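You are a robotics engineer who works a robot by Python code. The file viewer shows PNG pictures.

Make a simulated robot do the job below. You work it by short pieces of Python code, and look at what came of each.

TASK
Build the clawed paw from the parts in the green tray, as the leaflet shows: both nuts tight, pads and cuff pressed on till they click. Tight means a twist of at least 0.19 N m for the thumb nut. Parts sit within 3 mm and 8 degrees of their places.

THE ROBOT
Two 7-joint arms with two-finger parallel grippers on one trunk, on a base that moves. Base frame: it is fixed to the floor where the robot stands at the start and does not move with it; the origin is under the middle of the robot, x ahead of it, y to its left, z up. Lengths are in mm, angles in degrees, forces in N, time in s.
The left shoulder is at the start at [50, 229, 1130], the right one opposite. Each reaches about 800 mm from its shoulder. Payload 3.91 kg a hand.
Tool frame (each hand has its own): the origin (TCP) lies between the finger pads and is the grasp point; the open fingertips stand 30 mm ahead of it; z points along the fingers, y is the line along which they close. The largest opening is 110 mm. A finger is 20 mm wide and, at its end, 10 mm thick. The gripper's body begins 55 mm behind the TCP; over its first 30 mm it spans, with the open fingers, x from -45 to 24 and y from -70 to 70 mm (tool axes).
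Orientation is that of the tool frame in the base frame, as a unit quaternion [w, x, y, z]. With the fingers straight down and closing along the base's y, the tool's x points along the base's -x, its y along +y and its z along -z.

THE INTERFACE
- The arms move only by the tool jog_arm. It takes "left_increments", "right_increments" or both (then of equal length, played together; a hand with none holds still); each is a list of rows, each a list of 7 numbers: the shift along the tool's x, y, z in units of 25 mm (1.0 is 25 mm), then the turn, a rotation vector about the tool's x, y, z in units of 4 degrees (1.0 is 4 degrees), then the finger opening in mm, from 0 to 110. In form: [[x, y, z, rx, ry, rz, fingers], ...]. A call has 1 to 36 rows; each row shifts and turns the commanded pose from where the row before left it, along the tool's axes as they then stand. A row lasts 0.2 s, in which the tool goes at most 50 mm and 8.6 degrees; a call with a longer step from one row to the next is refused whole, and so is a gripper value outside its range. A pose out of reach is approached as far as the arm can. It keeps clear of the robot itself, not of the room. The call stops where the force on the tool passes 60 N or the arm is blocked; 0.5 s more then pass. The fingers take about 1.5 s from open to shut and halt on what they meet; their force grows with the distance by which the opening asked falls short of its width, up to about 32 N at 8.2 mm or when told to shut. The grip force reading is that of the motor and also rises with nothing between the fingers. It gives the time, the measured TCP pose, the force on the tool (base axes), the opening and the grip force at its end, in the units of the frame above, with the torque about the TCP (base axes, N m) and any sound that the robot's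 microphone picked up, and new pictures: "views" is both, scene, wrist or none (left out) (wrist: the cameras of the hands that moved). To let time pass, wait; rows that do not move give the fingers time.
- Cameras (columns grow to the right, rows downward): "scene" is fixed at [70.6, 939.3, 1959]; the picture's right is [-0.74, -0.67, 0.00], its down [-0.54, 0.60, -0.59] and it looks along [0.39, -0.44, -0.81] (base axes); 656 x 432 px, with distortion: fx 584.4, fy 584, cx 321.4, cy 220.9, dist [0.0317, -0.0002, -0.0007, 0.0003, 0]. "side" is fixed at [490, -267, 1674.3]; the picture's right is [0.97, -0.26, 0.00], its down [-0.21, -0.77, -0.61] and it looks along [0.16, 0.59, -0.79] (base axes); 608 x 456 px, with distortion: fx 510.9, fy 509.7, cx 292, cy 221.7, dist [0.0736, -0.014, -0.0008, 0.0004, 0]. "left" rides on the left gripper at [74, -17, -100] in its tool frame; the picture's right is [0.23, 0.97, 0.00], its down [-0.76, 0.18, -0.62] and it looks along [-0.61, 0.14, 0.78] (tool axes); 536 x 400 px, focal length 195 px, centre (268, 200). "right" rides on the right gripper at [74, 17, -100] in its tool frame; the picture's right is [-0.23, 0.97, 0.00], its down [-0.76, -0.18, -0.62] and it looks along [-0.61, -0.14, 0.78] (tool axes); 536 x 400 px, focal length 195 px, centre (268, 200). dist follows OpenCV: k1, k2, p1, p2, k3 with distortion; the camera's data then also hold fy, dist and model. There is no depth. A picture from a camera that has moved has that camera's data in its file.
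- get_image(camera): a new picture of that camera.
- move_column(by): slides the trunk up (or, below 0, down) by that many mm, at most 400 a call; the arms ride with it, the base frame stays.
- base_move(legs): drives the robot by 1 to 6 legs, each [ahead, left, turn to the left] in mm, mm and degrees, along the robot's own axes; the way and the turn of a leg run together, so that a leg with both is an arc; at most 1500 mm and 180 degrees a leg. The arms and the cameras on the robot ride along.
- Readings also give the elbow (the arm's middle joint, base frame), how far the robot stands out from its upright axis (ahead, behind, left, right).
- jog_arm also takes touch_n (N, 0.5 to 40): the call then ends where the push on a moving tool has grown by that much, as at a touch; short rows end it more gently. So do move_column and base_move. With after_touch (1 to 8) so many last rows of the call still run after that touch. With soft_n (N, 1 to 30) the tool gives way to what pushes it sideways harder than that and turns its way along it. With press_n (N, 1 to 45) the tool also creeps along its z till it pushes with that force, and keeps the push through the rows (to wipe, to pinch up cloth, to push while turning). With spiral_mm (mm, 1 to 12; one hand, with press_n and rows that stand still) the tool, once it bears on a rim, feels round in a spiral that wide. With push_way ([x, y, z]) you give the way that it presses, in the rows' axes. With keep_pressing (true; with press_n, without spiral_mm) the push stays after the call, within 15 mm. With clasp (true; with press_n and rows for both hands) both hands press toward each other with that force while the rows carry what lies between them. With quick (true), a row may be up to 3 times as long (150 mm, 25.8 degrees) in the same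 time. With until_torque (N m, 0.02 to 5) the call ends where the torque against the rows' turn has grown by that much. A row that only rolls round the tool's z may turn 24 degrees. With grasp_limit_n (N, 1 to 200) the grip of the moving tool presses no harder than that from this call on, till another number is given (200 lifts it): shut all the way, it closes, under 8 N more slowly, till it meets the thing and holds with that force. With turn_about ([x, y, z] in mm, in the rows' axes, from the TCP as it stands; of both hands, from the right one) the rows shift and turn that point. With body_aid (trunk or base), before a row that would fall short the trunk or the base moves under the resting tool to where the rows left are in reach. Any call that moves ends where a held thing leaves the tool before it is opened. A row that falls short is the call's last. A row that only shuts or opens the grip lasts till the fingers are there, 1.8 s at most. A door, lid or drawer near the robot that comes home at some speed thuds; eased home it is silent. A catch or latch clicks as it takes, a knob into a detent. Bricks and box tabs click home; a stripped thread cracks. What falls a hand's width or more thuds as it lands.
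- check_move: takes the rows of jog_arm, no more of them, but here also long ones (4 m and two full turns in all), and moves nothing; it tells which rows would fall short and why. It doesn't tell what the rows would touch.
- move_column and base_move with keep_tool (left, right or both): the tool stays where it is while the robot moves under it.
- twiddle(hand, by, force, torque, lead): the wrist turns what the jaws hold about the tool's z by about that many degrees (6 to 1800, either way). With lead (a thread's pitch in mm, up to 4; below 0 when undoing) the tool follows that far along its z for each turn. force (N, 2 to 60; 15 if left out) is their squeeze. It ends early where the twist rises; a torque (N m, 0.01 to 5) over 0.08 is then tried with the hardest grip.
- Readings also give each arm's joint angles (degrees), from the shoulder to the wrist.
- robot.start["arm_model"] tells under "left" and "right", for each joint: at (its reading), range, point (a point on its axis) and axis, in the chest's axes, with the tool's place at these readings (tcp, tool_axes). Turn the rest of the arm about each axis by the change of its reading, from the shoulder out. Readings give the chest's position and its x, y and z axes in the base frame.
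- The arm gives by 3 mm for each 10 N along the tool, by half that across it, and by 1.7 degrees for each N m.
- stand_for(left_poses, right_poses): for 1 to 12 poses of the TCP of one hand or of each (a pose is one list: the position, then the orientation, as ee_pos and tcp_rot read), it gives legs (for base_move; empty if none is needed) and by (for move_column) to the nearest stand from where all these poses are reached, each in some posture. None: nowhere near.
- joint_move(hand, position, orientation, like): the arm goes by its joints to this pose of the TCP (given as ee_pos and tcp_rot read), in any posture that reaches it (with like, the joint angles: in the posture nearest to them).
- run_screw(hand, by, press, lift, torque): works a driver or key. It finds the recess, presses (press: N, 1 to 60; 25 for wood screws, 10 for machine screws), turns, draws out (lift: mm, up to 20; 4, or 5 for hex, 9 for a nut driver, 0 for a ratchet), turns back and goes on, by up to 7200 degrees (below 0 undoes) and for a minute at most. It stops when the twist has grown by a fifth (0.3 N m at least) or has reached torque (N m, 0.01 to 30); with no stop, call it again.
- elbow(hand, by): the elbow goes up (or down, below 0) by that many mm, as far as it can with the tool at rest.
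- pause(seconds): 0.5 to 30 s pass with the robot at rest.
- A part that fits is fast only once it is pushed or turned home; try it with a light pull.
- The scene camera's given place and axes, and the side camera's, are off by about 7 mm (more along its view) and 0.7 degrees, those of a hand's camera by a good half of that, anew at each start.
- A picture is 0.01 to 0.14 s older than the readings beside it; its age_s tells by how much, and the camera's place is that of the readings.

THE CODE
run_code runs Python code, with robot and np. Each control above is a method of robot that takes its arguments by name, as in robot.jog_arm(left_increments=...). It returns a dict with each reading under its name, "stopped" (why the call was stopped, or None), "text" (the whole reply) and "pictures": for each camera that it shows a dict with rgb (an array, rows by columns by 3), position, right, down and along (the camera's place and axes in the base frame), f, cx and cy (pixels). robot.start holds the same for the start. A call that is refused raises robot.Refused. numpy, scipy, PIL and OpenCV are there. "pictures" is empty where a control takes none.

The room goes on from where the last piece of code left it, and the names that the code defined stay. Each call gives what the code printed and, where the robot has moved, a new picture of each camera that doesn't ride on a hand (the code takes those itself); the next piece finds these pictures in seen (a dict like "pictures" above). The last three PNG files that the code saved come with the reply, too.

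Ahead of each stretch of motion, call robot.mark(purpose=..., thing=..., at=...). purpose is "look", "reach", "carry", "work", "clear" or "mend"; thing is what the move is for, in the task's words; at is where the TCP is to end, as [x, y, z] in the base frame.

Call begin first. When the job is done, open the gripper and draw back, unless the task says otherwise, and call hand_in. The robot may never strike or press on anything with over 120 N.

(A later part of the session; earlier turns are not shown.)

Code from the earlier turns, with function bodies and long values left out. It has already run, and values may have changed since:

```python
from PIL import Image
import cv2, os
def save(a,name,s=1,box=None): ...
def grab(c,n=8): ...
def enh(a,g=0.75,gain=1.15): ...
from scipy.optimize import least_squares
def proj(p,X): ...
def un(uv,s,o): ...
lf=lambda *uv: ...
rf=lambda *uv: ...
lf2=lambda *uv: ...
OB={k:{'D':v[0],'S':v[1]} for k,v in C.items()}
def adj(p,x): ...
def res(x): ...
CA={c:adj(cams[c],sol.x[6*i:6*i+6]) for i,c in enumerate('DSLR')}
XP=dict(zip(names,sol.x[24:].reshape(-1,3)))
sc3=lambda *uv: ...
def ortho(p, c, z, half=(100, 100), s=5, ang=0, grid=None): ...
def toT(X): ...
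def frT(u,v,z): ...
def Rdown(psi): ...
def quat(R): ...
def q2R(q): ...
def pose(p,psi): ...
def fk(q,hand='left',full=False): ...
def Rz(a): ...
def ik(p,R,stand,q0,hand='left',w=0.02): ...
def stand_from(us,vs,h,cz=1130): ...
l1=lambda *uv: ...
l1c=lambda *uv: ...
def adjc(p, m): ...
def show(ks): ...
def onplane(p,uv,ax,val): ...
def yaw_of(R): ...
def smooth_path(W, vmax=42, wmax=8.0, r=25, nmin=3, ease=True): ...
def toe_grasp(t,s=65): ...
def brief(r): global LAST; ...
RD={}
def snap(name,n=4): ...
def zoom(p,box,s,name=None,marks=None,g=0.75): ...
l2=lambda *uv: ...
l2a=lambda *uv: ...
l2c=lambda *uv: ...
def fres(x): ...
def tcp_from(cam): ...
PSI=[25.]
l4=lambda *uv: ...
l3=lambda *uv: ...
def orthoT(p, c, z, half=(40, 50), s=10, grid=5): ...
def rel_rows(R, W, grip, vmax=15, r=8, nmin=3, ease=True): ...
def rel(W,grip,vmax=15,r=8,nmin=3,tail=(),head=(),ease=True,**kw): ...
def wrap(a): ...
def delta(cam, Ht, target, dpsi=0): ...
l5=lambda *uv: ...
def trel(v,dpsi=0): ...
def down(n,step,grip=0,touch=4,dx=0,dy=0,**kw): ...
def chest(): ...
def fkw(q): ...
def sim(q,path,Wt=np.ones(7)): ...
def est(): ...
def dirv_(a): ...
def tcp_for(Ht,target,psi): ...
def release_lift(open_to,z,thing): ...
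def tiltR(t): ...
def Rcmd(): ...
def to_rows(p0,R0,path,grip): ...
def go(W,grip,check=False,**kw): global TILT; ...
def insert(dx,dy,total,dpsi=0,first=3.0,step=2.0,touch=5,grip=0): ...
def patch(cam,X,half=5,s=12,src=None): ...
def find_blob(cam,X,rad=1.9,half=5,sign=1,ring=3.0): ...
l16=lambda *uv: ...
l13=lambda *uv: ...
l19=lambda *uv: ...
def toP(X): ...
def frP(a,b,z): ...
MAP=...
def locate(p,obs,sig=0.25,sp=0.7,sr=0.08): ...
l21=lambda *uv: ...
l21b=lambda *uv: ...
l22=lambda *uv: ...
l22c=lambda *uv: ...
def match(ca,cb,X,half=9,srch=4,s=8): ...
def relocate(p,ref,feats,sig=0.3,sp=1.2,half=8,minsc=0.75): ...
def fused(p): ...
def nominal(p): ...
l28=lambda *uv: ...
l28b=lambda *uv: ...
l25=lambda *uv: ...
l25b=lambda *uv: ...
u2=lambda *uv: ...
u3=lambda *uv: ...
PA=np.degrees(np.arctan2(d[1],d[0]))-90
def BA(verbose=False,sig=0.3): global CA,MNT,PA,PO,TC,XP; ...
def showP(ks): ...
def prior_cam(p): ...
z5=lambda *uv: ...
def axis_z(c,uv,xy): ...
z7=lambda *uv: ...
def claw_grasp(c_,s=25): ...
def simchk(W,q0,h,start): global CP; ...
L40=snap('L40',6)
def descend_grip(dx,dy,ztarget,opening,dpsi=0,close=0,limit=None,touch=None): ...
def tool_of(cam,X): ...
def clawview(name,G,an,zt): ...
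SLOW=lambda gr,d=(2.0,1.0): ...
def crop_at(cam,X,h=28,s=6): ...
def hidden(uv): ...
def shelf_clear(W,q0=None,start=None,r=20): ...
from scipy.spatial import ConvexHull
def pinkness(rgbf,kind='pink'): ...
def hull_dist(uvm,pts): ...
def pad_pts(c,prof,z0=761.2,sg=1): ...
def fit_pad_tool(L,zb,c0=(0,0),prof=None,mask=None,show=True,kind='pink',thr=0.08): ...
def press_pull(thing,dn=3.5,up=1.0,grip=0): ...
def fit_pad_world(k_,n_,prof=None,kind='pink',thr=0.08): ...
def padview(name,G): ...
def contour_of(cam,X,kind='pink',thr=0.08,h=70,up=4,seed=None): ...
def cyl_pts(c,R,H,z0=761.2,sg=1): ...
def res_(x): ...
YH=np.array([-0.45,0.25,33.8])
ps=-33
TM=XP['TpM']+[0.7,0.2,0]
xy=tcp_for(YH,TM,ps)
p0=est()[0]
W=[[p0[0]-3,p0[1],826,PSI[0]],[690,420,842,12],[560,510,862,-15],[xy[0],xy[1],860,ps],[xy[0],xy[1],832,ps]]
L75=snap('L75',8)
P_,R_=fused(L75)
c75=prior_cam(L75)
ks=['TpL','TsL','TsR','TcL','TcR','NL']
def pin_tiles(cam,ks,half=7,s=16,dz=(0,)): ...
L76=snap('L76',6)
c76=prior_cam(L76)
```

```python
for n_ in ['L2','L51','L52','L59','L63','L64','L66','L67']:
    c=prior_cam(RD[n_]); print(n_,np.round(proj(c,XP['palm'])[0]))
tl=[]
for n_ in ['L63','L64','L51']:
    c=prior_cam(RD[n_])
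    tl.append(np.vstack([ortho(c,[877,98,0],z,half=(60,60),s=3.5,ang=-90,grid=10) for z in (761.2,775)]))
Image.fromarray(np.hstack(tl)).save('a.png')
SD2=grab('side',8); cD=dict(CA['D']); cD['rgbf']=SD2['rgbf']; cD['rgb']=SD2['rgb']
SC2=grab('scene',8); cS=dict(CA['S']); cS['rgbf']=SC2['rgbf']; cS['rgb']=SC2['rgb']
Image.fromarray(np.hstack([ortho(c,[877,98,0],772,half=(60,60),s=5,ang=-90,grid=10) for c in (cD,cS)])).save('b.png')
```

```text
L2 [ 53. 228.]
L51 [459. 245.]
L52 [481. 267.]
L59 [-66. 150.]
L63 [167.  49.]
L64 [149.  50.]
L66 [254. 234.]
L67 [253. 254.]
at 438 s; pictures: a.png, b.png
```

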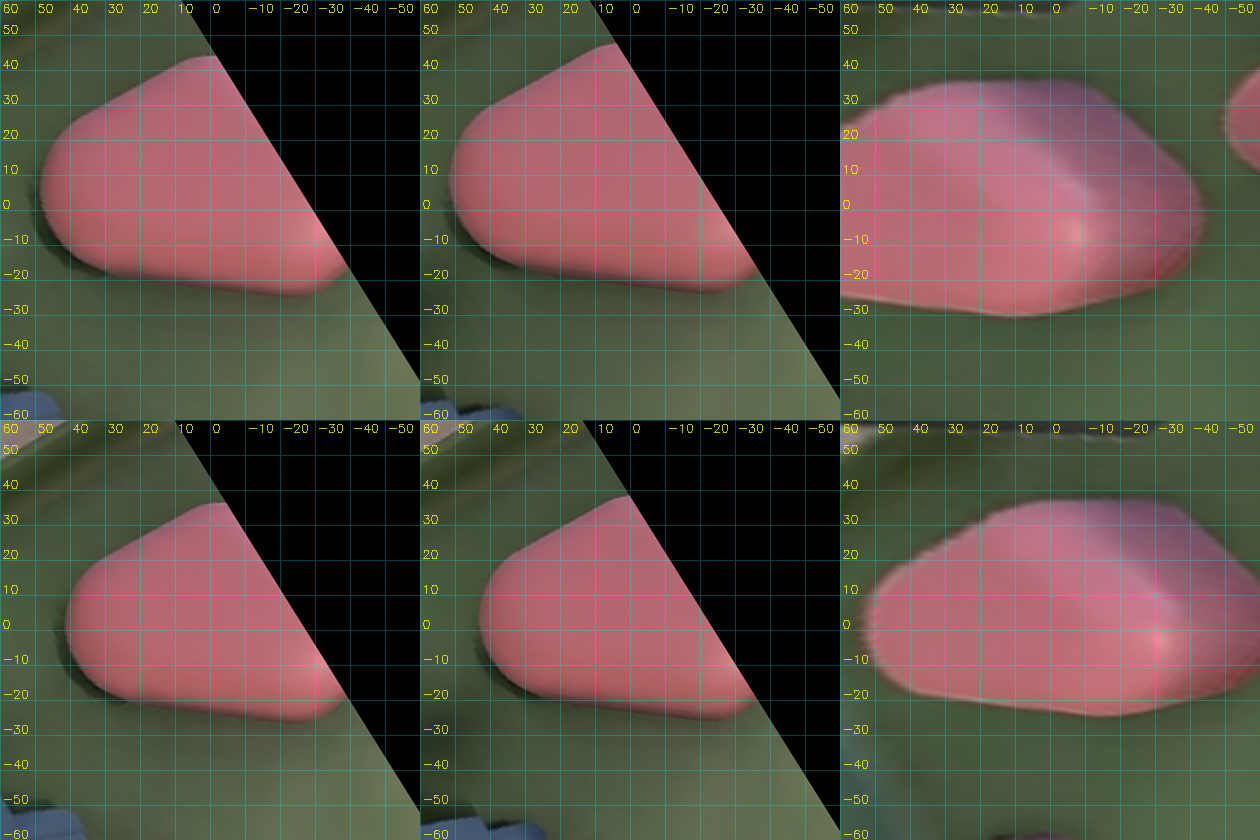

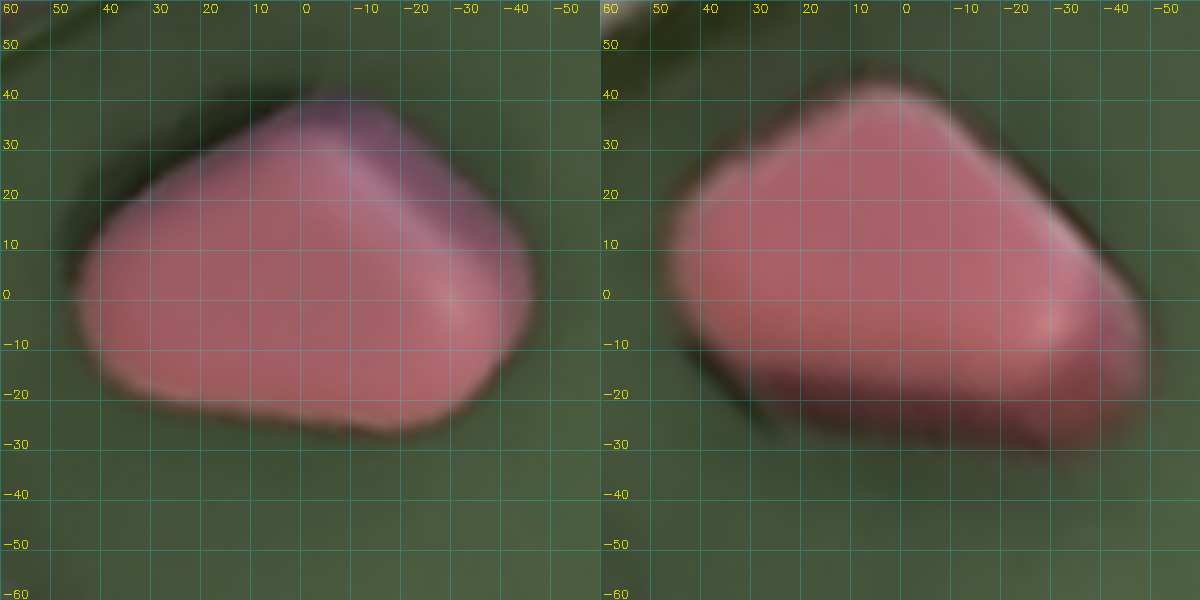

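```python
def palm_outline(sh,n=40):
    w,r1,L_,r2=sh[:4]; th=np.linspace(0,2*np.pi,n,endpoint=False); cs=np.c_[np.cos(th),np.sin(th)]
    return [(np.array(c_),r_) for c_,r_ in (((0,w),r1),((0,-w),r1),((L_,0),r2))],cs
def palm_pts(pose,sh,z0=761.2,sg=1,flip=1):
    circ,cs=palm_outline(sh); h1,H,D=sh[4:7]; t=np.linspace(0,np.pi/2,6)
    lv=[(0,0)]+[(D*(1-np.cos(a)),h1+(H-h1)*np.sin(a)) for a in t]
    P=np.vstack([np.c_[c_+max(r_-d,0.1)*cs,np.full(len(cs),z0+sg*z)] for d,z in lv for c_,r_ in circ])
    a=np.radians(pose[2]); P[:,:2]=P[:,:2]@np.array([[np.cos(a),np.sin(a)],[-np.sin(a),np.cos(a)]])+pose[:2]
    return P
views=[prior_cam(RD['L63']),prior_cam(RD['L64']),prior_cam(RD['L51']),cD,cS]
CT=[(c,contour_of(c,[880,100,775],h=140,thr=0.07)) for c in views]
print([len(ct) for c,ct in CT])
def res_(x):
    r=[(hull_dist(proj(c,palm_pts(np.r_[x[8+2*i:10+2*i],x[7]],x[:7])),ct)-0.4) for i,(c,ct) in enumerate(CT)]
    P=x[8:].reshape(-1,2); return np.concatenate(r+[((P-P.mean(0))/1.0).ravel()])
x0=np.r_[22,21,26,13,12,24,10,-96,np.tile([877,99],len(CT))]
s=least_squares(res_,x0,loss='cauchy',f_scale=0.5,bounds=(np.r_[5,5,5,3,0,12,0,-120,x0[8:]-20],np.r_[40,35,50,30,25,35,20,-70,x0[8:]+20]))
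print(s.x[:8],s.x[8:].reshape(-1,2),np.median(np.abs(s.fun)))
PSH=s.x[:7]; PPOSE=np.r_[s.x[8:12].reshape(-1,2).mean(0),s.x[7]]
tl=[]
for i,(c,ct) in enumerate(CT):
    m=proj(c,palm_pts(np.r_[s.x[8+2*i:10+2*i],s.x[7]],PSH)); hv=m[ConvexHull(m).vertices]; cc=ct.mean(0); hh=90 if i<2 else 45
    tl.append(zoom(c,(int(cc[0]-hh),int(cc[1]-hh),int(cc[0]+hh),int(cc[1]+hh)),2 if i<2 else 4,None,hv[::2]))
Image.fromarray(np.vstack([np.hstack(tl[:3]),np.hstack(tl[3:]+[tl[0]*0])])).save('a.png')
```

```text
[356, 396, 222, 155, 98]
[ 21.    20.89  17.15  19.46  15.61  22.57   8.21 -96.95] [[875.14  99.52]
 [876.37  98.33]
 [875.46  97.98]
 [876.82  98.02]
 [876.95  96.79]] 0.15145447023373892
Traceback (most recent call last):
  File "code132", line 25, in <module>
    Image.fromarray(np.vstack([np.hstack(tl[:3]),np.hstack(tl[3:]+[tl[0]*0])])).save('a.png')
                               ~~~~~~~~~^^^^^^^^
ValueError: all the input array dimensions except for the concatenation axis must match exactly, but along dimension 0, the array at index 0 has size 358 and the array at index 2 has size 360
at 438 s; pictures: none, as the robot has not moved
```

```python
print([k for k in OB if k.startswith('l') or 'lf' in k], type(lf), lf if not isinstance(lf,dict) else list(lf.keys()))
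a1=zoom(RD['L65'],(0,165,80,255),8); a2=zoom(RD['L48'],(0,145,80,235),8)
Image.fromarray(np.hstack([a1,a2])).save('a.png')
a1=zoom(RD['L59'],(385,230,465,320),8); a2=zoom(RD['L73'],(420,255,500,345),8)
Image.fromarray(np.hstack([a1,a2])).save('b.png')
a1=zoom(RD['L43'],(0,140,140,250),5); a2=zoom(RD['L4'],(0,150,140,260),5)
Image.fromarray(np.hstack([a1,a2])).save('c.png')
```

```text
[] <class 'function'> <function <lambda> at 0x7ff5543aa480>
at 438 s; pictures: a.png, b.png, c.png
```

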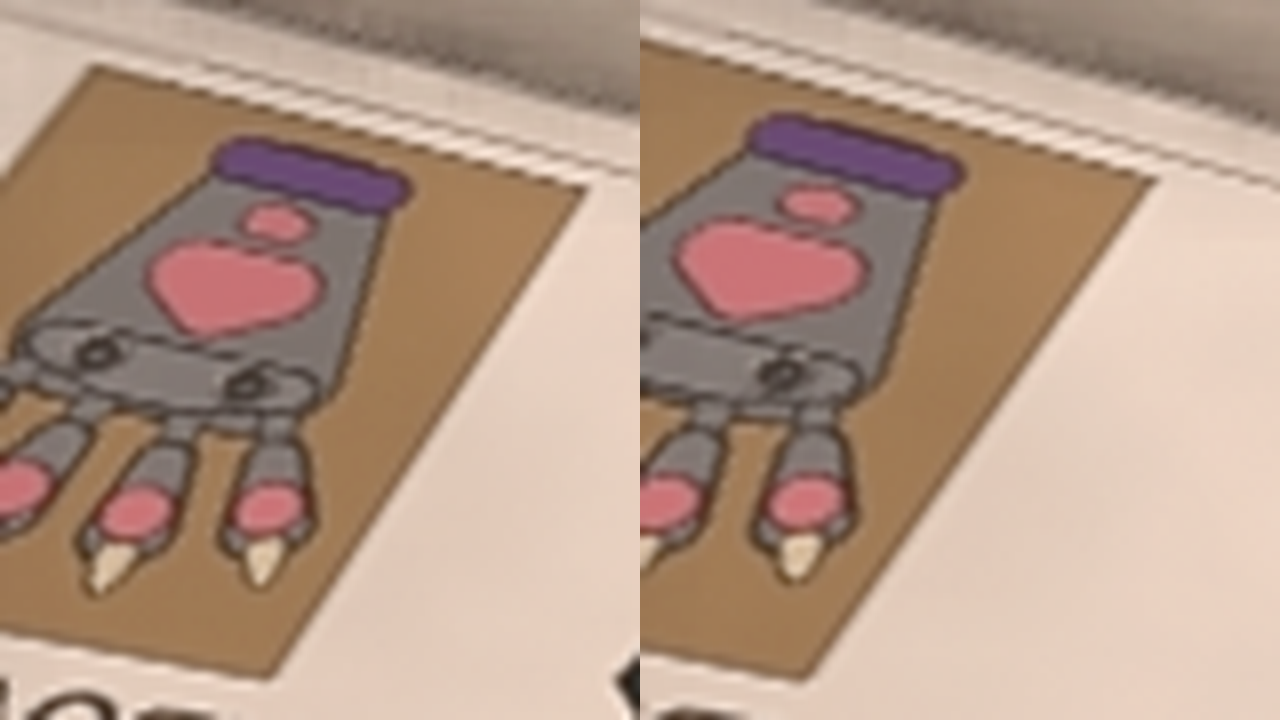

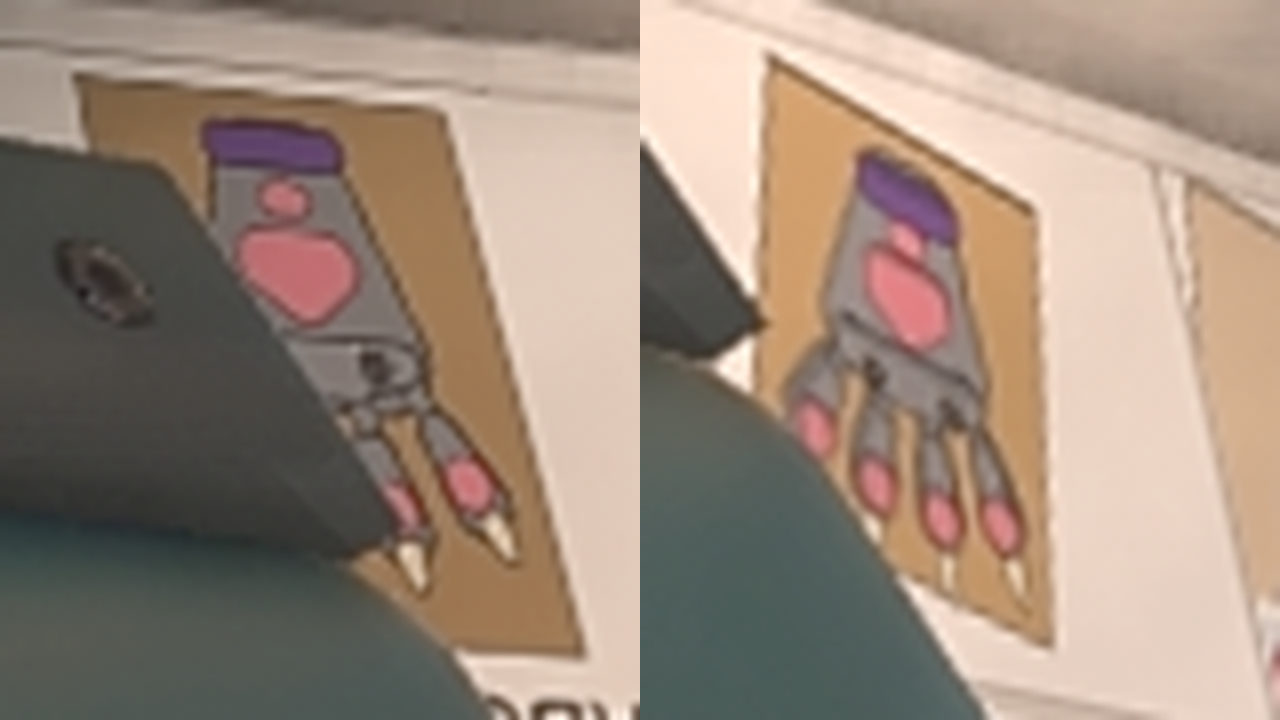

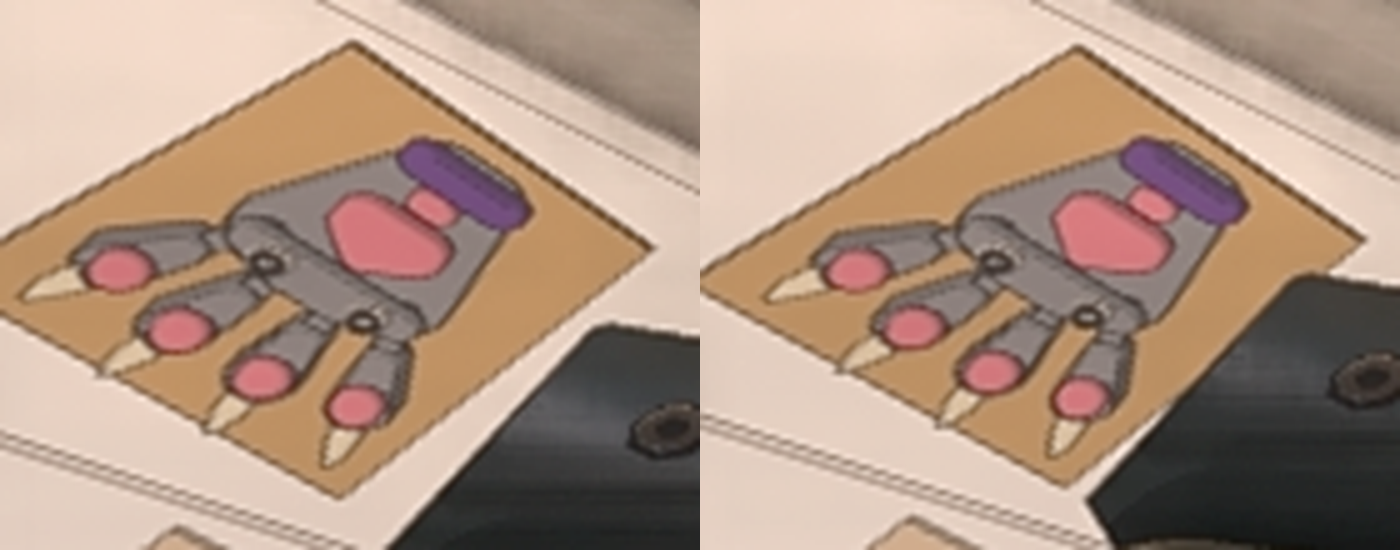

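```python
def rect_leaf(L,pts,ab,s=5):
    pts=np.array(pts,np.float32); ab=np.array(ab,np.float32)
    H,_=cv2.findHomography(ab,pts,0); print('res',np.round(np.linalg.norm(cv2.perspectiveTransform(pts[None],np.linalg.inv(H))[0]-ab,axis=1),2))
    A=np.arange(20,-160,-1/s); B=np.arange(70,-70,-1/s); bb,aa=np.meshgrid(B,A)
    uv=cv2.perspectiveTransform(np.stack([aa,bb],-1).reshape(1,-1,2).astype(np.float32),H)[0].reshape(len(A),len(B),2)
    f=cv2.remap(L['rgbf'],uv[...,0],uv[...,1],cv2.INTER_CUBIC); im=enh(np.clip(f,0,255)); ov=im.copy()
    for a in range(20,-160,-10): i=int((20-a)*s); cv2.line(ov,(0,i),(im.shape[1],i),(0,255,255),1); cv2.putText(im,str(a),(2,i-2),0,0.4,(255,255,0),1)
    for b in range(70,-70,-10): j=int((70-b)*s); cv2.line(ov,(j,0),(j,im.shape[0]),(0,255,255),1); cv2.putText(im,str(b),(j+2,12),0,0.4,(255,255,0),1)
    return cv2.addWeighted(im,0.8,ov,0.2,0),f,H
def cent(L,uv,kind='pink',thr=0.17):
    ct=contour_of(L,None,kind=kind,thr=thr,seed=uv,h=25,up=8); M=cv2.moments(ct.astype(np.float32)); return np.array([M['m10']/M['m00'],M['m01']/M['m00']])
u65=lambda p: un(p,8,np.array([0,165]))
P65=[u65((98,354)),u65((245,387)),cent(RD['L65'],u65((273,507)),thr=0.2),cent(RD['L65'],u65((135,512)),thr=0.2),cent(RD['L65'],u65((277,222)),thr=0.2),cent(RD['L65'],u65((313,175)),'purple',0.1)]
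print([np.round((p+0.5-[0,165])*8) for p in P65])
AB=[(0,-37),(0,37),(65.5,84.7),(82.3,28.9),(-99.3,0),(-134.3,0)]
i1,f1,H65=rect_leaf(RD['L65'],P65,AB)
# the same homography, carried over by the board's corners
u48=lambda p: un(np.array(p)-[640,0],8,np.array([0,145]))
c65_=[u65(p) for p in [(93,63),(587,186),(272,679)]]
print(cv2.perspectiveTransform(np.array(c65_,np.float32)[None],np.linalg.inv(H65))[0])
Image.fromarray(i1).save('a.png')
```

```text
[array([ 98., 354.]), array([245., 387.]), array([269., 509.]), array([137., 513.]), array([238., 278.]), array([311., 177.])]
res [ 8.9   7.58  2.78  8.76 22.86 12.64]
[[-218.88 -148.51]
 [-154.74  103.9 ]
 [ 162.2   132.27]]
at 438 s; pictures: a.png
```

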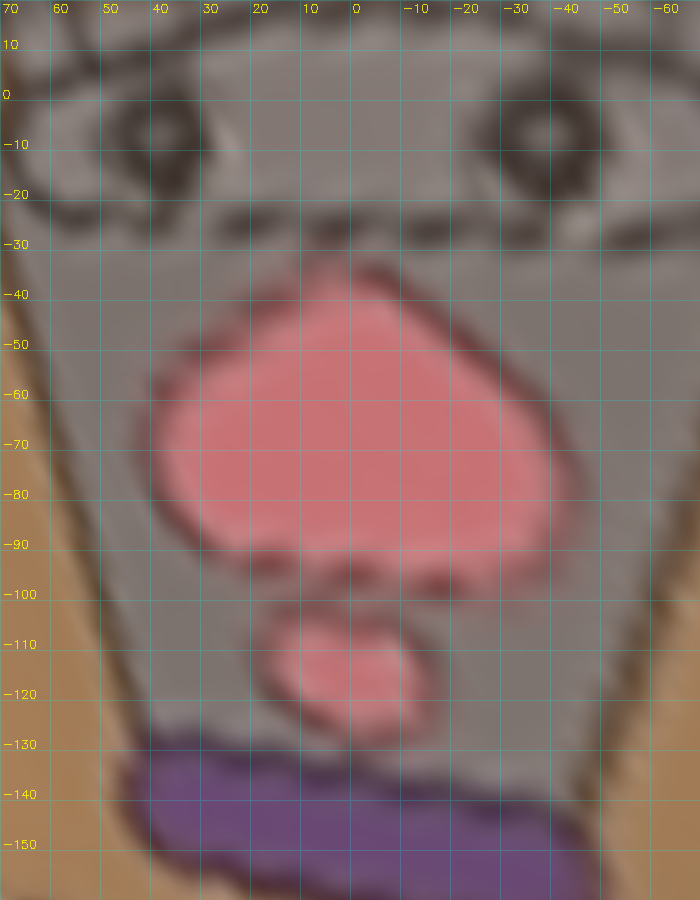

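```python
def fit_leaf(pts,ab,edges,H0):
    pts=np.array(pts); ab=np.array(ab,float)
    def inv(h,p):
        Hm=np.r_[h,1].reshape(3,3); q=np.c_[p,np.ones(len(p))]@Hm.T; return q[:,:2]/q[:,2:]
    def f(x):
        r=[(inv(x[:8],pts)-ab).ravel()]
        for i,(ax,P) in enumerate(edges): r.append(inv(x[:8],np.array(P))[:,ax]-x[8+i])
        return np.concatenate(r)
    Hi=np.linalg.inv(H0); Hi/=Hi[2,2]; x0=np.r_[Hi.ravel()[:8],[inv(Hi.ravel()[:8],np.array(P))[:,ax].mean() for ax,P in edges]]
    s=least_squares(f,x0,x_scale='jac'); print('res',np.round(s.fun,1),'edges',s.x[8:])
    return np.linalg.inv(np.r_[s.x[:8],1].reshape(3,3))
def show_leaf(L,H,s=5):
    A=np.arange(20,-160,-1/s); B=np.arange(70,-70,-1/s); bb,aa=np.meshgrid(B,A)
    uv=cv2.perspectiveTransform(np.stack([aa,bb],-1).reshape(1,-1,2).astype(np.float32),H)[0].reshape(len(A),len(B),2)
    return cv2.remap(L['rgbf'],uv[...,0],uv[...,1],cv2.INTER_CUBIC)
def grid_leaf(f,s=5):
    im=enh(np.clip(f,0,255)); ov=im.copy()
    for a in range(20,-160,-10): i=int((20-a)*s); cv2.line(ov,(0,i),(im.shape[1],i),(0,255,255),1); cv2.putText(im,str(a),(2,i-2),0,0.4,(255,255,0),1)
    for b in range(70,-70,-10): j=int((70-b)*s); cv2.line(ov,(j,0),(j,im.shape[0]),(0,255,255),1); cv2.putText(im,str(b),(j+2,12),0,0.4,(255,255,0),1)
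    return cv2.addWeighted(im,0.8,ov,0.2,0)
P65[4]=u65((277,222)); P65[2]=u65((272,507)); P65[3]=u65((136,512))
H0,_=cv2.findHomography(np.array(AB,np.float32),np.array(P65,np.float32),0)
ED=[(0,[u65(p) for p in [(93,63),(587,186)]]),(1,[u65(p) for p in [(587,186),(272,679)]]),(1,[u65(p) for p in [(93,63),(0,178)]]),(0,[u65(p) for p in [(272,679),(0,632)]])]
H65=fit_leaf(P65,AB,ED,H0)
f65=show_leaf(RD['L65'],H65)
# align the other views to it
def align(Lb,Hb0,ref):
    g=lambda f: cv2.GaussianBlur(f.astype(np.float32),(0,0),2)
    fb=show_leaf(Lb,Hb0); Wm=np.eye(3,dtype=np.float32); 
    m=((fb.sum(2)>150)).astype(np.uint8); m=cv2.erode(m,np.ones((15,15),np.uint8))
    cc,Wm=cv2.findTransformECC(g(ref).mean(2),g(fb).mean(2),Wm,cv2.MOTION_HOMOGRAPHY,(3,100,1e-6),m,1)
    return cv2.warpPerspective(fb,Wm,(fb.shape[1],fb.shape[0]),flags=cv2.INTER_CUBIC|cv2.WARP_INVERSE_MAP),cc
u48=lambda p: un(np.array(p,float)-[640,0],8,np.array([0,145]))
P48=[u48(p) for p in [(781,373),(806,500),(668,500),(818,205),(856,157)]]; AB48=[(0,37),(65.5,84.7),(82.3,28.9),(-99.3,0),(-134.3,0)]
ED48=[(0,[u48(p) for p in [(641,42),(1158,180)]]),(1,[u48(p) for p in [(1158,180),(806,682)]]),(0,[u48(p) for p in [(806,682),(641,657)]])]
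H48=fit_leaf(P48,AB48,ED48,cv2.findHomography(np.array(AB48,np.float32),np.array(P48,np.float32),0)[0])
f48=show_leaf(RD['L48'],H48)
Image.fromarray(np.hstack([grid_leaf(f65),grid_leaf(f48)])).save('a.png')
```

```text
res [-0.2  0.8  0.8  0.2 -0.3  0.5  0.1 -0.9 -1.5 -0.6  1.1 -0.  -0.   0.   0.1 -0.1 -0.1  0.1 -0.1  0.1] edges [-170.96  134.63 -133.83  157.99]
res [-0.4 -0.6  1.3  0.  -0.9  0.6 -0.9 -0.2  0.8  0.2  0.1 -0.1  0.2 -0.2 -0.7  0.7] edges [-167.27  138.35  165.88]
at 438 s; pictures: a.png
```

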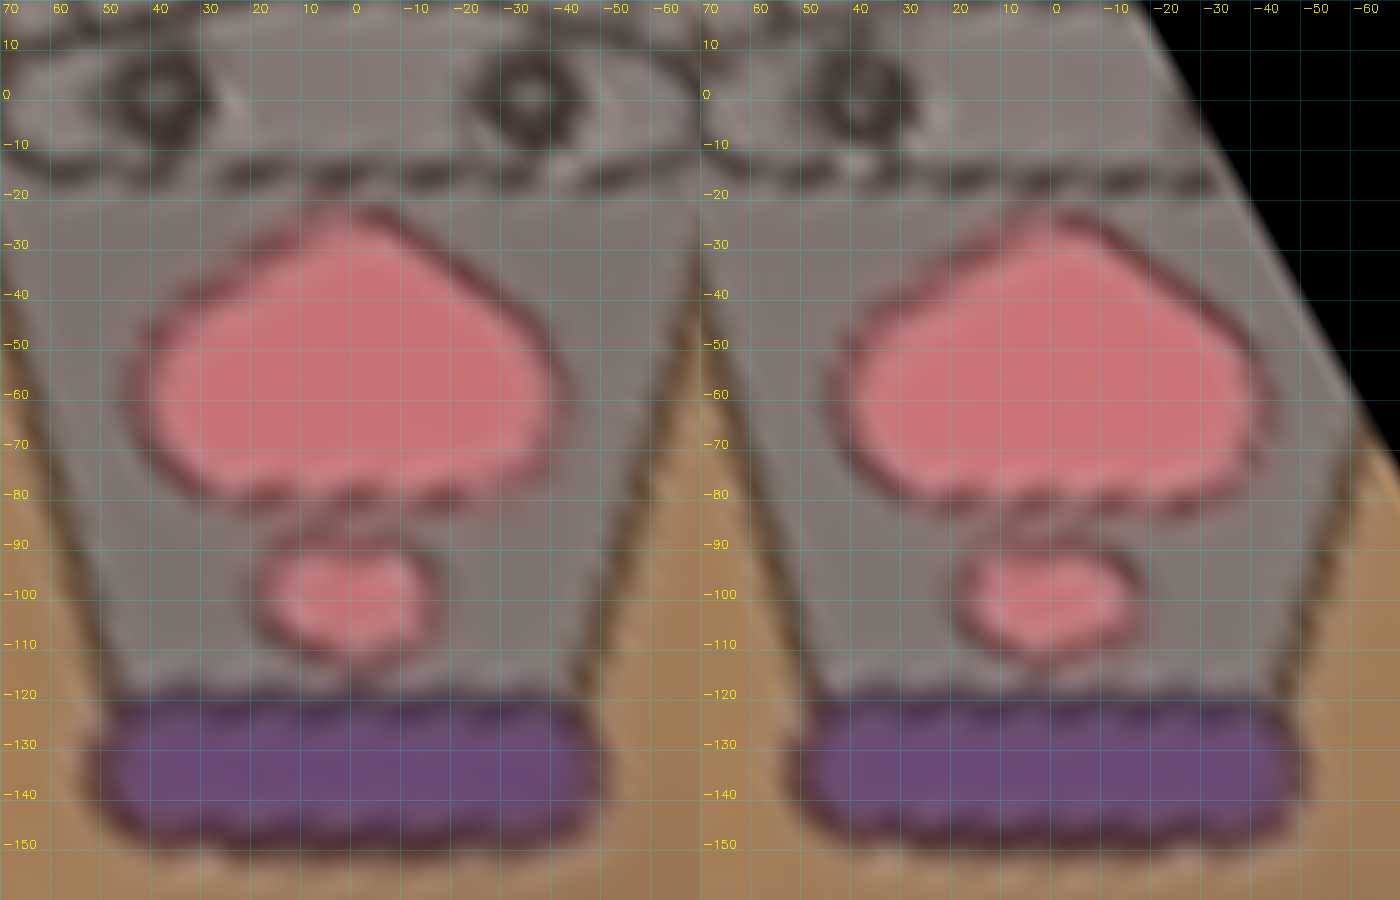

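```python
p0=est()[0]
W=[[p0[0],p0[1],866,PSI[0]],[570,490,860,-48],[720,300,832,-72],[PPOSE[0],PPOSE[1],824,-97],[PPOSE[0],PPOSE[1],819,-97]]
print(PPOSE,shelf_clear(W))
gr=lambda n:[32,32,32,45,60,75,90]+[98]*(n-7)
rows=go(W,gr,check=True,r=20,tail=SLOW(98))
if 'every row is in reach' in robot.check_move(left_increments=rows)['text']:
    release_lift(32,866,'yellow squeaker')
    robot.mark(purpose='reach',thing='palm pad',at=[float(PPOSE[0]),float(PPOSE[1]),796])
    r=go(W,gr,r=20,tail=SLOW(98))
    L77=snap('L77',6); save(enh(L77['rgb']),'a.png',2.5)
    zc=(fused(L77)[0][2]+est()[0][2])/2; print(zc)
def fit_tool(L,model,x0,seed,kind='pink',thr=0.08,bias=0.4,keep=None,h=110,name='b.png',box=80):
    cam=dict(TC); cam['rgbf']=L['rgbf']; cam['rgb']=L['rgb']
    ct=contour_of(cam,seed,kind=kind,thr=thr,h=h)
    if keep is not None: ct=ct[keep(ct)]
    s=least_squares(lambda x: hull_dist(proj(cam,model(x)),ct)-bias,np.array(x0,float),loss='cauchy',f_scale=0.4,x_scale=1.0)
    m=proj(cam,model(s.x)); hv=m[ConvexHull(m).vertices]
    print('fit',s.x,'inliers',int((np.abs(s.fun)<0.6).sum()),'/',len(ct),'med',np.median(s.fun[np.abs(s.fun)<1]))
    uv=(hv.max(0)+hv.min(0))/2; x0_,y0_=int(uv[0]-box),int(uv[1]-box*0.7)
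    if name: zoom(cam,(x0_,y0_,x0_+2*box,y0_+int(1.4*box)),int(560/box),name,hv)
    return s.x
pp=fit_tool(L77,lambda x: palm_pts(x,PSH,zc-761.2,-1),[0.5,0.5,180],[-5,0,zc-782])
```

```text
[875.75  98.92 -96.95] (array([361., 354., 318., 280., 243., 207., 175., 147., 127., 116., 108., 101.,  94.,  89.,  85.,  83.,  83.,  82.,  85.]), array([ 60.21,  15.56, -60.43,  47.74,  55.48, -84.8 , -60.45]))
21 every row is in reach
t 438.4 p [477.0, 600.8, 815.5] psi -33.35 tilt [0. 0.] F [0.0, 0.2, -0.3] T [0.02, 0.0, -0.03] w 31.5 gf 0.0 q [29.3, 113.0, -96.5, 101.5, 112.8, -25.3, -50.6] el [352.5, 543.3, 1274.3] cz 1183.6 | stop: None | left joints allow a turn about the tool's z of: [120.0, -260.0]
t 442.9 p [874.1, 100.6, 817.1] psi -96.81 tilt [0.17 0.15] F [0.3, 0.0, 0.5] T [0.0, -0.02, -0.02] w 98.1 gf 0.1 q [60.6, 16.8, -61.9, 49.7, 56.8, -85.0, -59.1] el [629.3, 268.4, 1042.7] cz 1183.5 | stop: None | left joints allow a turn about the tool's z of: [110.0, -260.0]
L77 cam in tool [  73.19  -18.51 -101.13]
816.9889214982119
fit [ -2.2    1.22 180.47] inliers 236 / 333 med -0.20549113606241642
at 443 s; pictures: scene, side, a.png, b.png
```

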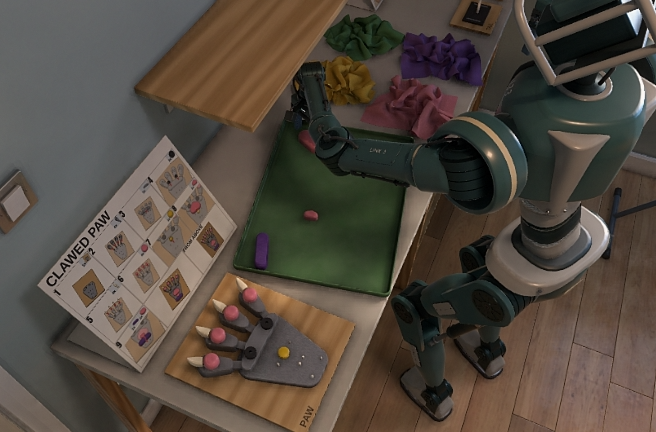

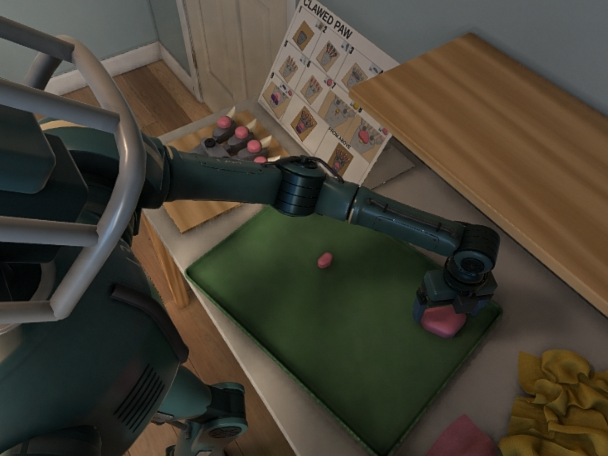

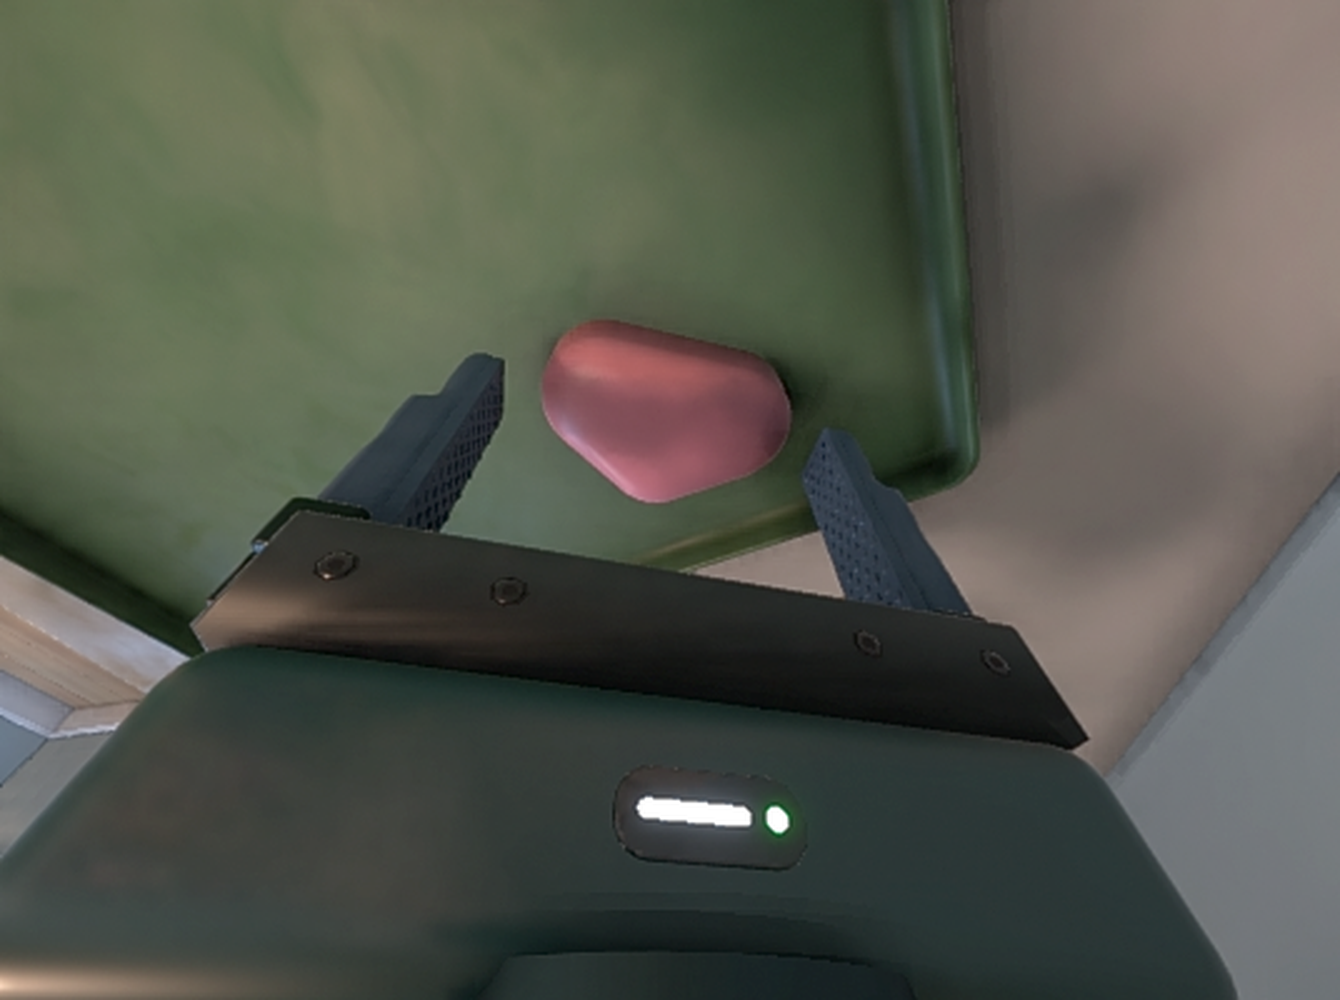

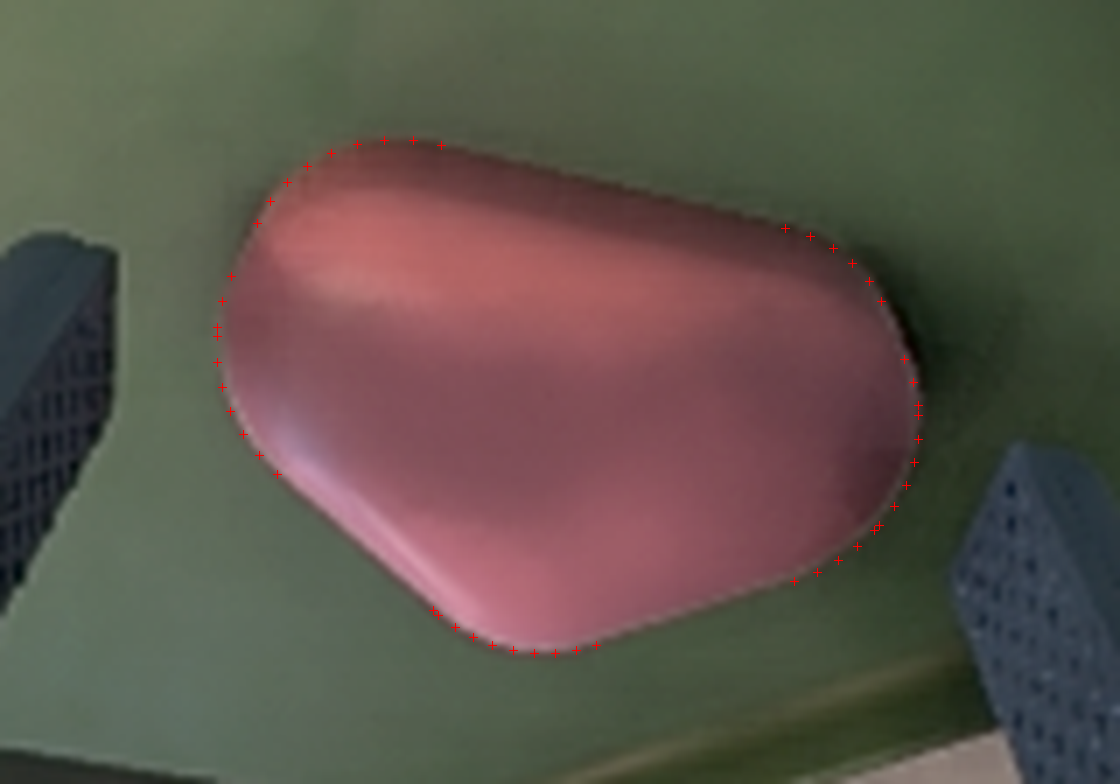

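```python
r=descend_grip(-1.8,0.9,796.0,98,dpsi=-0.4)
L78=snap('L78',8); save(enh(L78['rgb']),'a.png',2.5)
zc=(fused(L78)[0][2]+est()[0][2])/2; print(zc); zbp=zc-761.2
pp=fit_tool(L78,lambda x: palm_pts(x,PSH,zbp,-1),[0.5,0.5,180],[-5,0,zc-782])
Image.fromarray(orthoT(L78,(0,0),zbp,half=(55,35),s=10,grid=5)).save('c.png')
```

```text
t 445.2 p [876.2, 97.5, 796.3] psi -97.22 tilt [ 0.16 -0.01] F [-1.2, -0.3, -0.3] T [-0.03, 0.04, -0.06] w 82.5 gf 31.9 q [59.8, 14.7, -62.2, 45.1, 56.1, -82.0, -61.3] el [627.2, 258.0, 1039.4] cz 1183.5 | stop: None | left joints allow a turn about the tool's z of: [110.0, -250.0]
L78 cam in tool [ 73.34 -18.48 -99.94]
795.924330383267
fit [  0.16  -0.6  179.22] inliers 271 / 376 med -0.27592614903348933
at 445 s; pictures: scene, side, a.png, b.png, c.png
```

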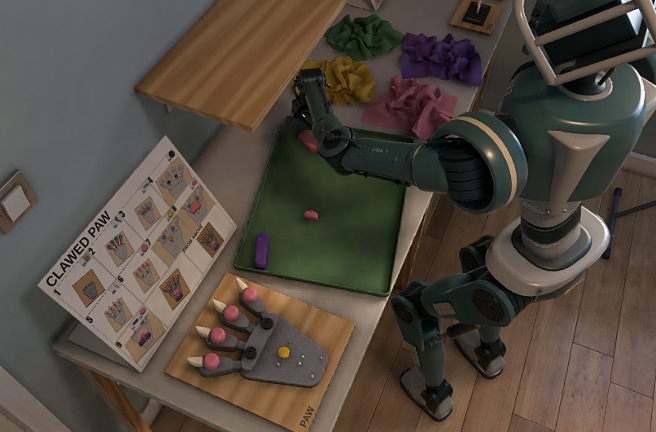

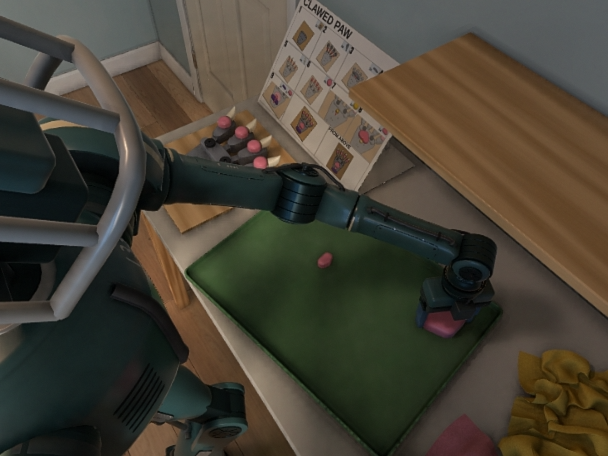

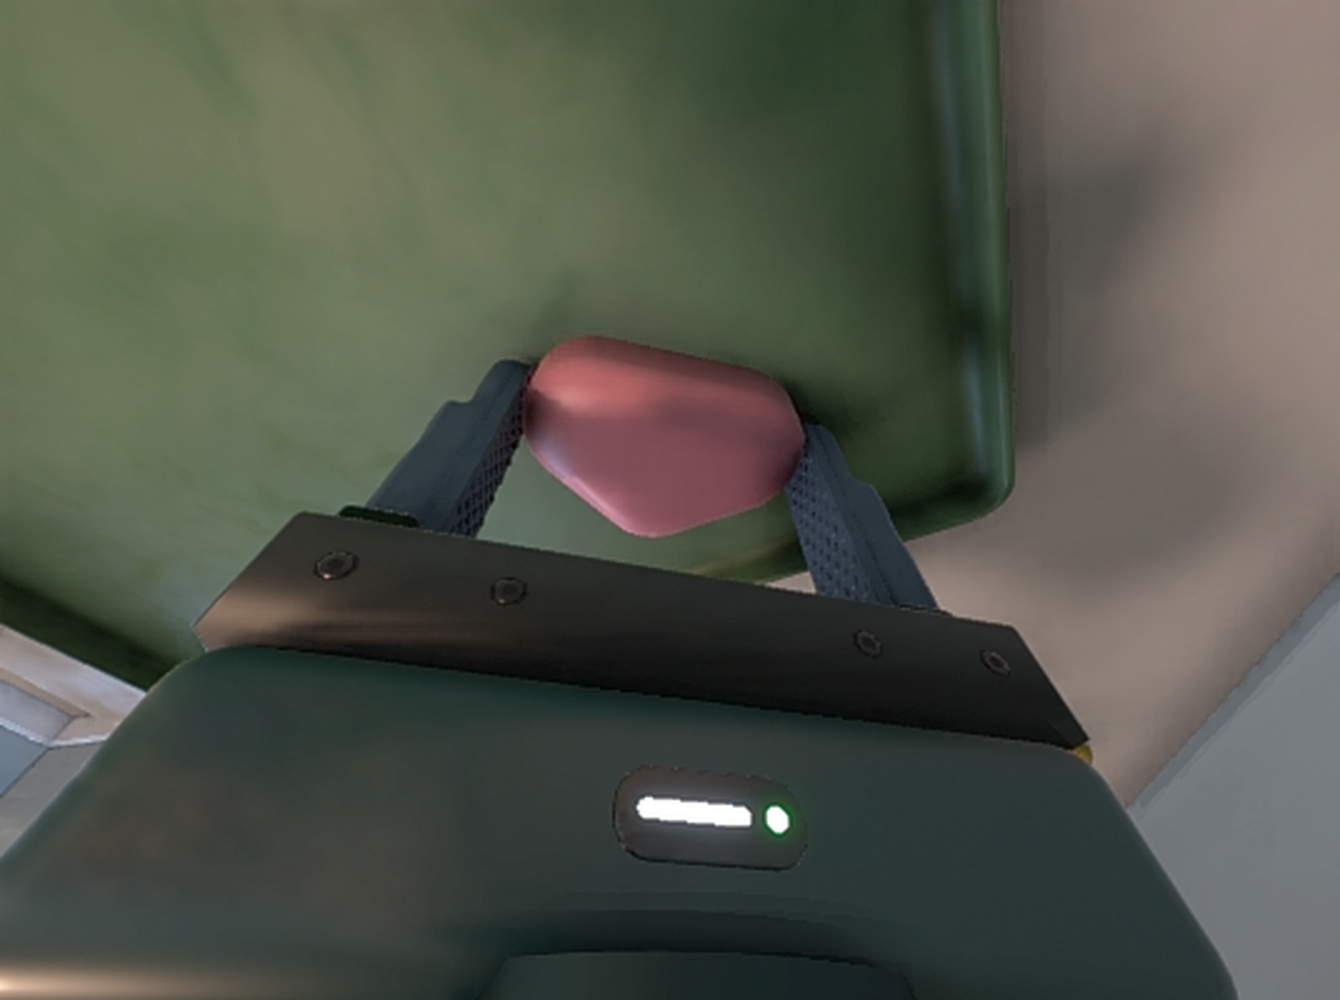

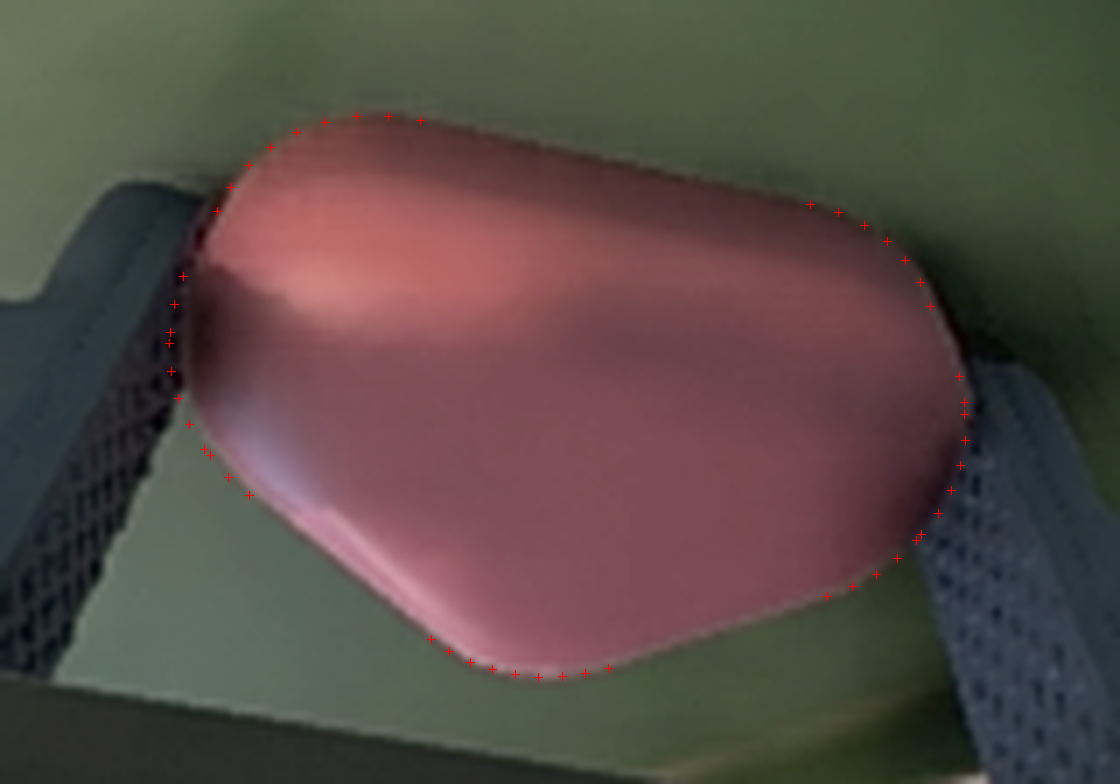

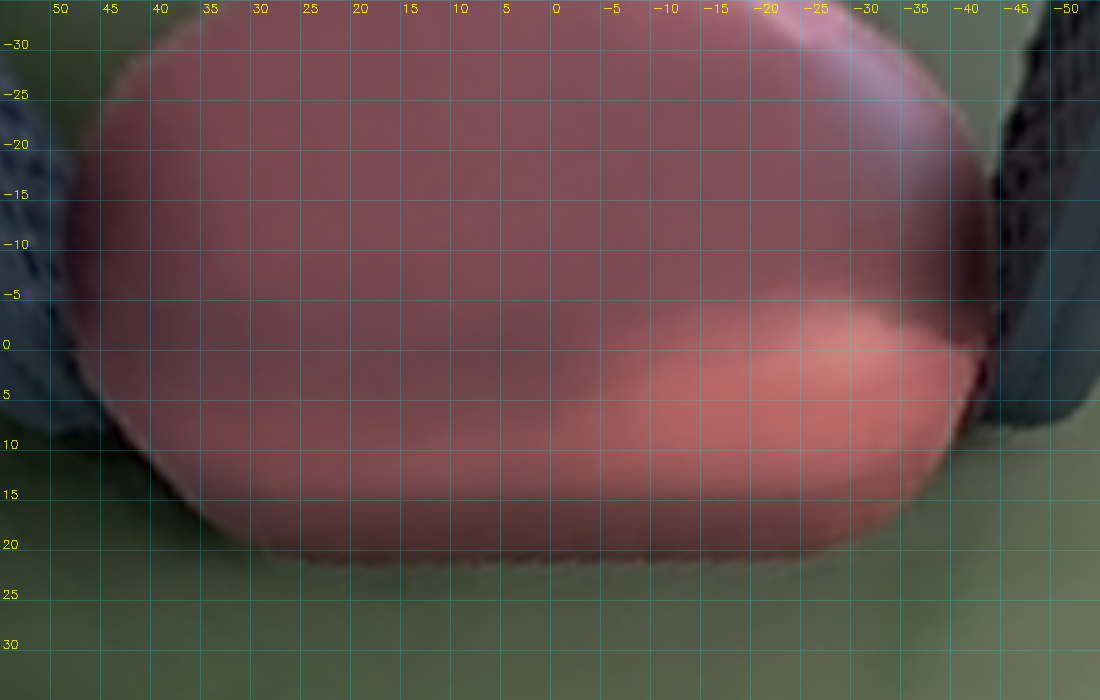

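```python
PLH=np.array([0.25,0.2,34.7]); ps=PA-0.8
TM=np.array([477.0,600.5,790.2])
xy=tcp_for(PLH,TM,ps); print(xy)
p0=est()[0]
robot.mark(purpose='carry',thing='palm pad',at=[float(xy[0]),float(xy[1]),816.2])
W=[[p0[0]-3,p0[1]+3,824,PSI[0]],[730,290,834,-50],[550,500,864,2],[xy[0],xy[1],864,ps],[xy[0],xy[1],836,ps]]
print(shelf_clear(W)[0])
rows=go(W,0,check=True,r=20,tail=SLOW(0))
if 'every row is in reach' in robot.check_move(left_increments=rows)['text']:
    r=go(W,0,r=20,tail=SLOW(0))
    L79=snap('L79',8); save(enh(L79['rgb']),'a.png',2.5)
    P_,R_=fused(L79); print(P_,est()[0]); c79=prior_cam(L79)
    Image.fromarray(np.vstack([pin_tiles(c79,['TsL','TsR','TcL','TcR','NL','NR']),pin_tiles(c76,['TsL','TsR','TcL','TcR','NL','TpL'])])).save('b.png')
    Image.fromarray(orthoT(L79,(15,0),zbp,half=(55,35),s=10,grid=5)).save('c.png')
    print({k:np.round(tool_of(c79,XP[k]),2) for k in ['TpL','TpM','TpR']})
```

```text
[477.3  600.39]
[ 95.  82.  83.  83.  85.  89.  94. 101. 109. 119. 135. 161. 191. 225. 261. 298. 336. 357. 359.]
21 every row is in reach
t 449.7 p [478.3, 600.4, 833.3] psi 17.83 tilt [0. 0.] F [-0.6, -0.4, 0.0] T [-0.01, 0.0, -0.01] w 82.5 gf 31.2 q [23.9, 116.2, -91.7, 103.5, 117.3, -25.5, -2.3] el [356.4, 538.6, 1292.7] cz 1182.8 | stop: None | left joints allow a turn about the tool's z of: [170.0, -210.0]
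L79 cam in tool [ 72.69 -16.01 -99.9 ]
[478.46 601.08 832.93] [478.14 600.76 833.54]
{'TpL': array([ 2.67, 28.86, 42.82]), 'TpM': array([ 2.12,  0.83, 44.89]), 'TpR': array([  1.5 , -27.19,  42.84])}
at 450 s; pictures: scene, side, a.png, b.png, c.png
```

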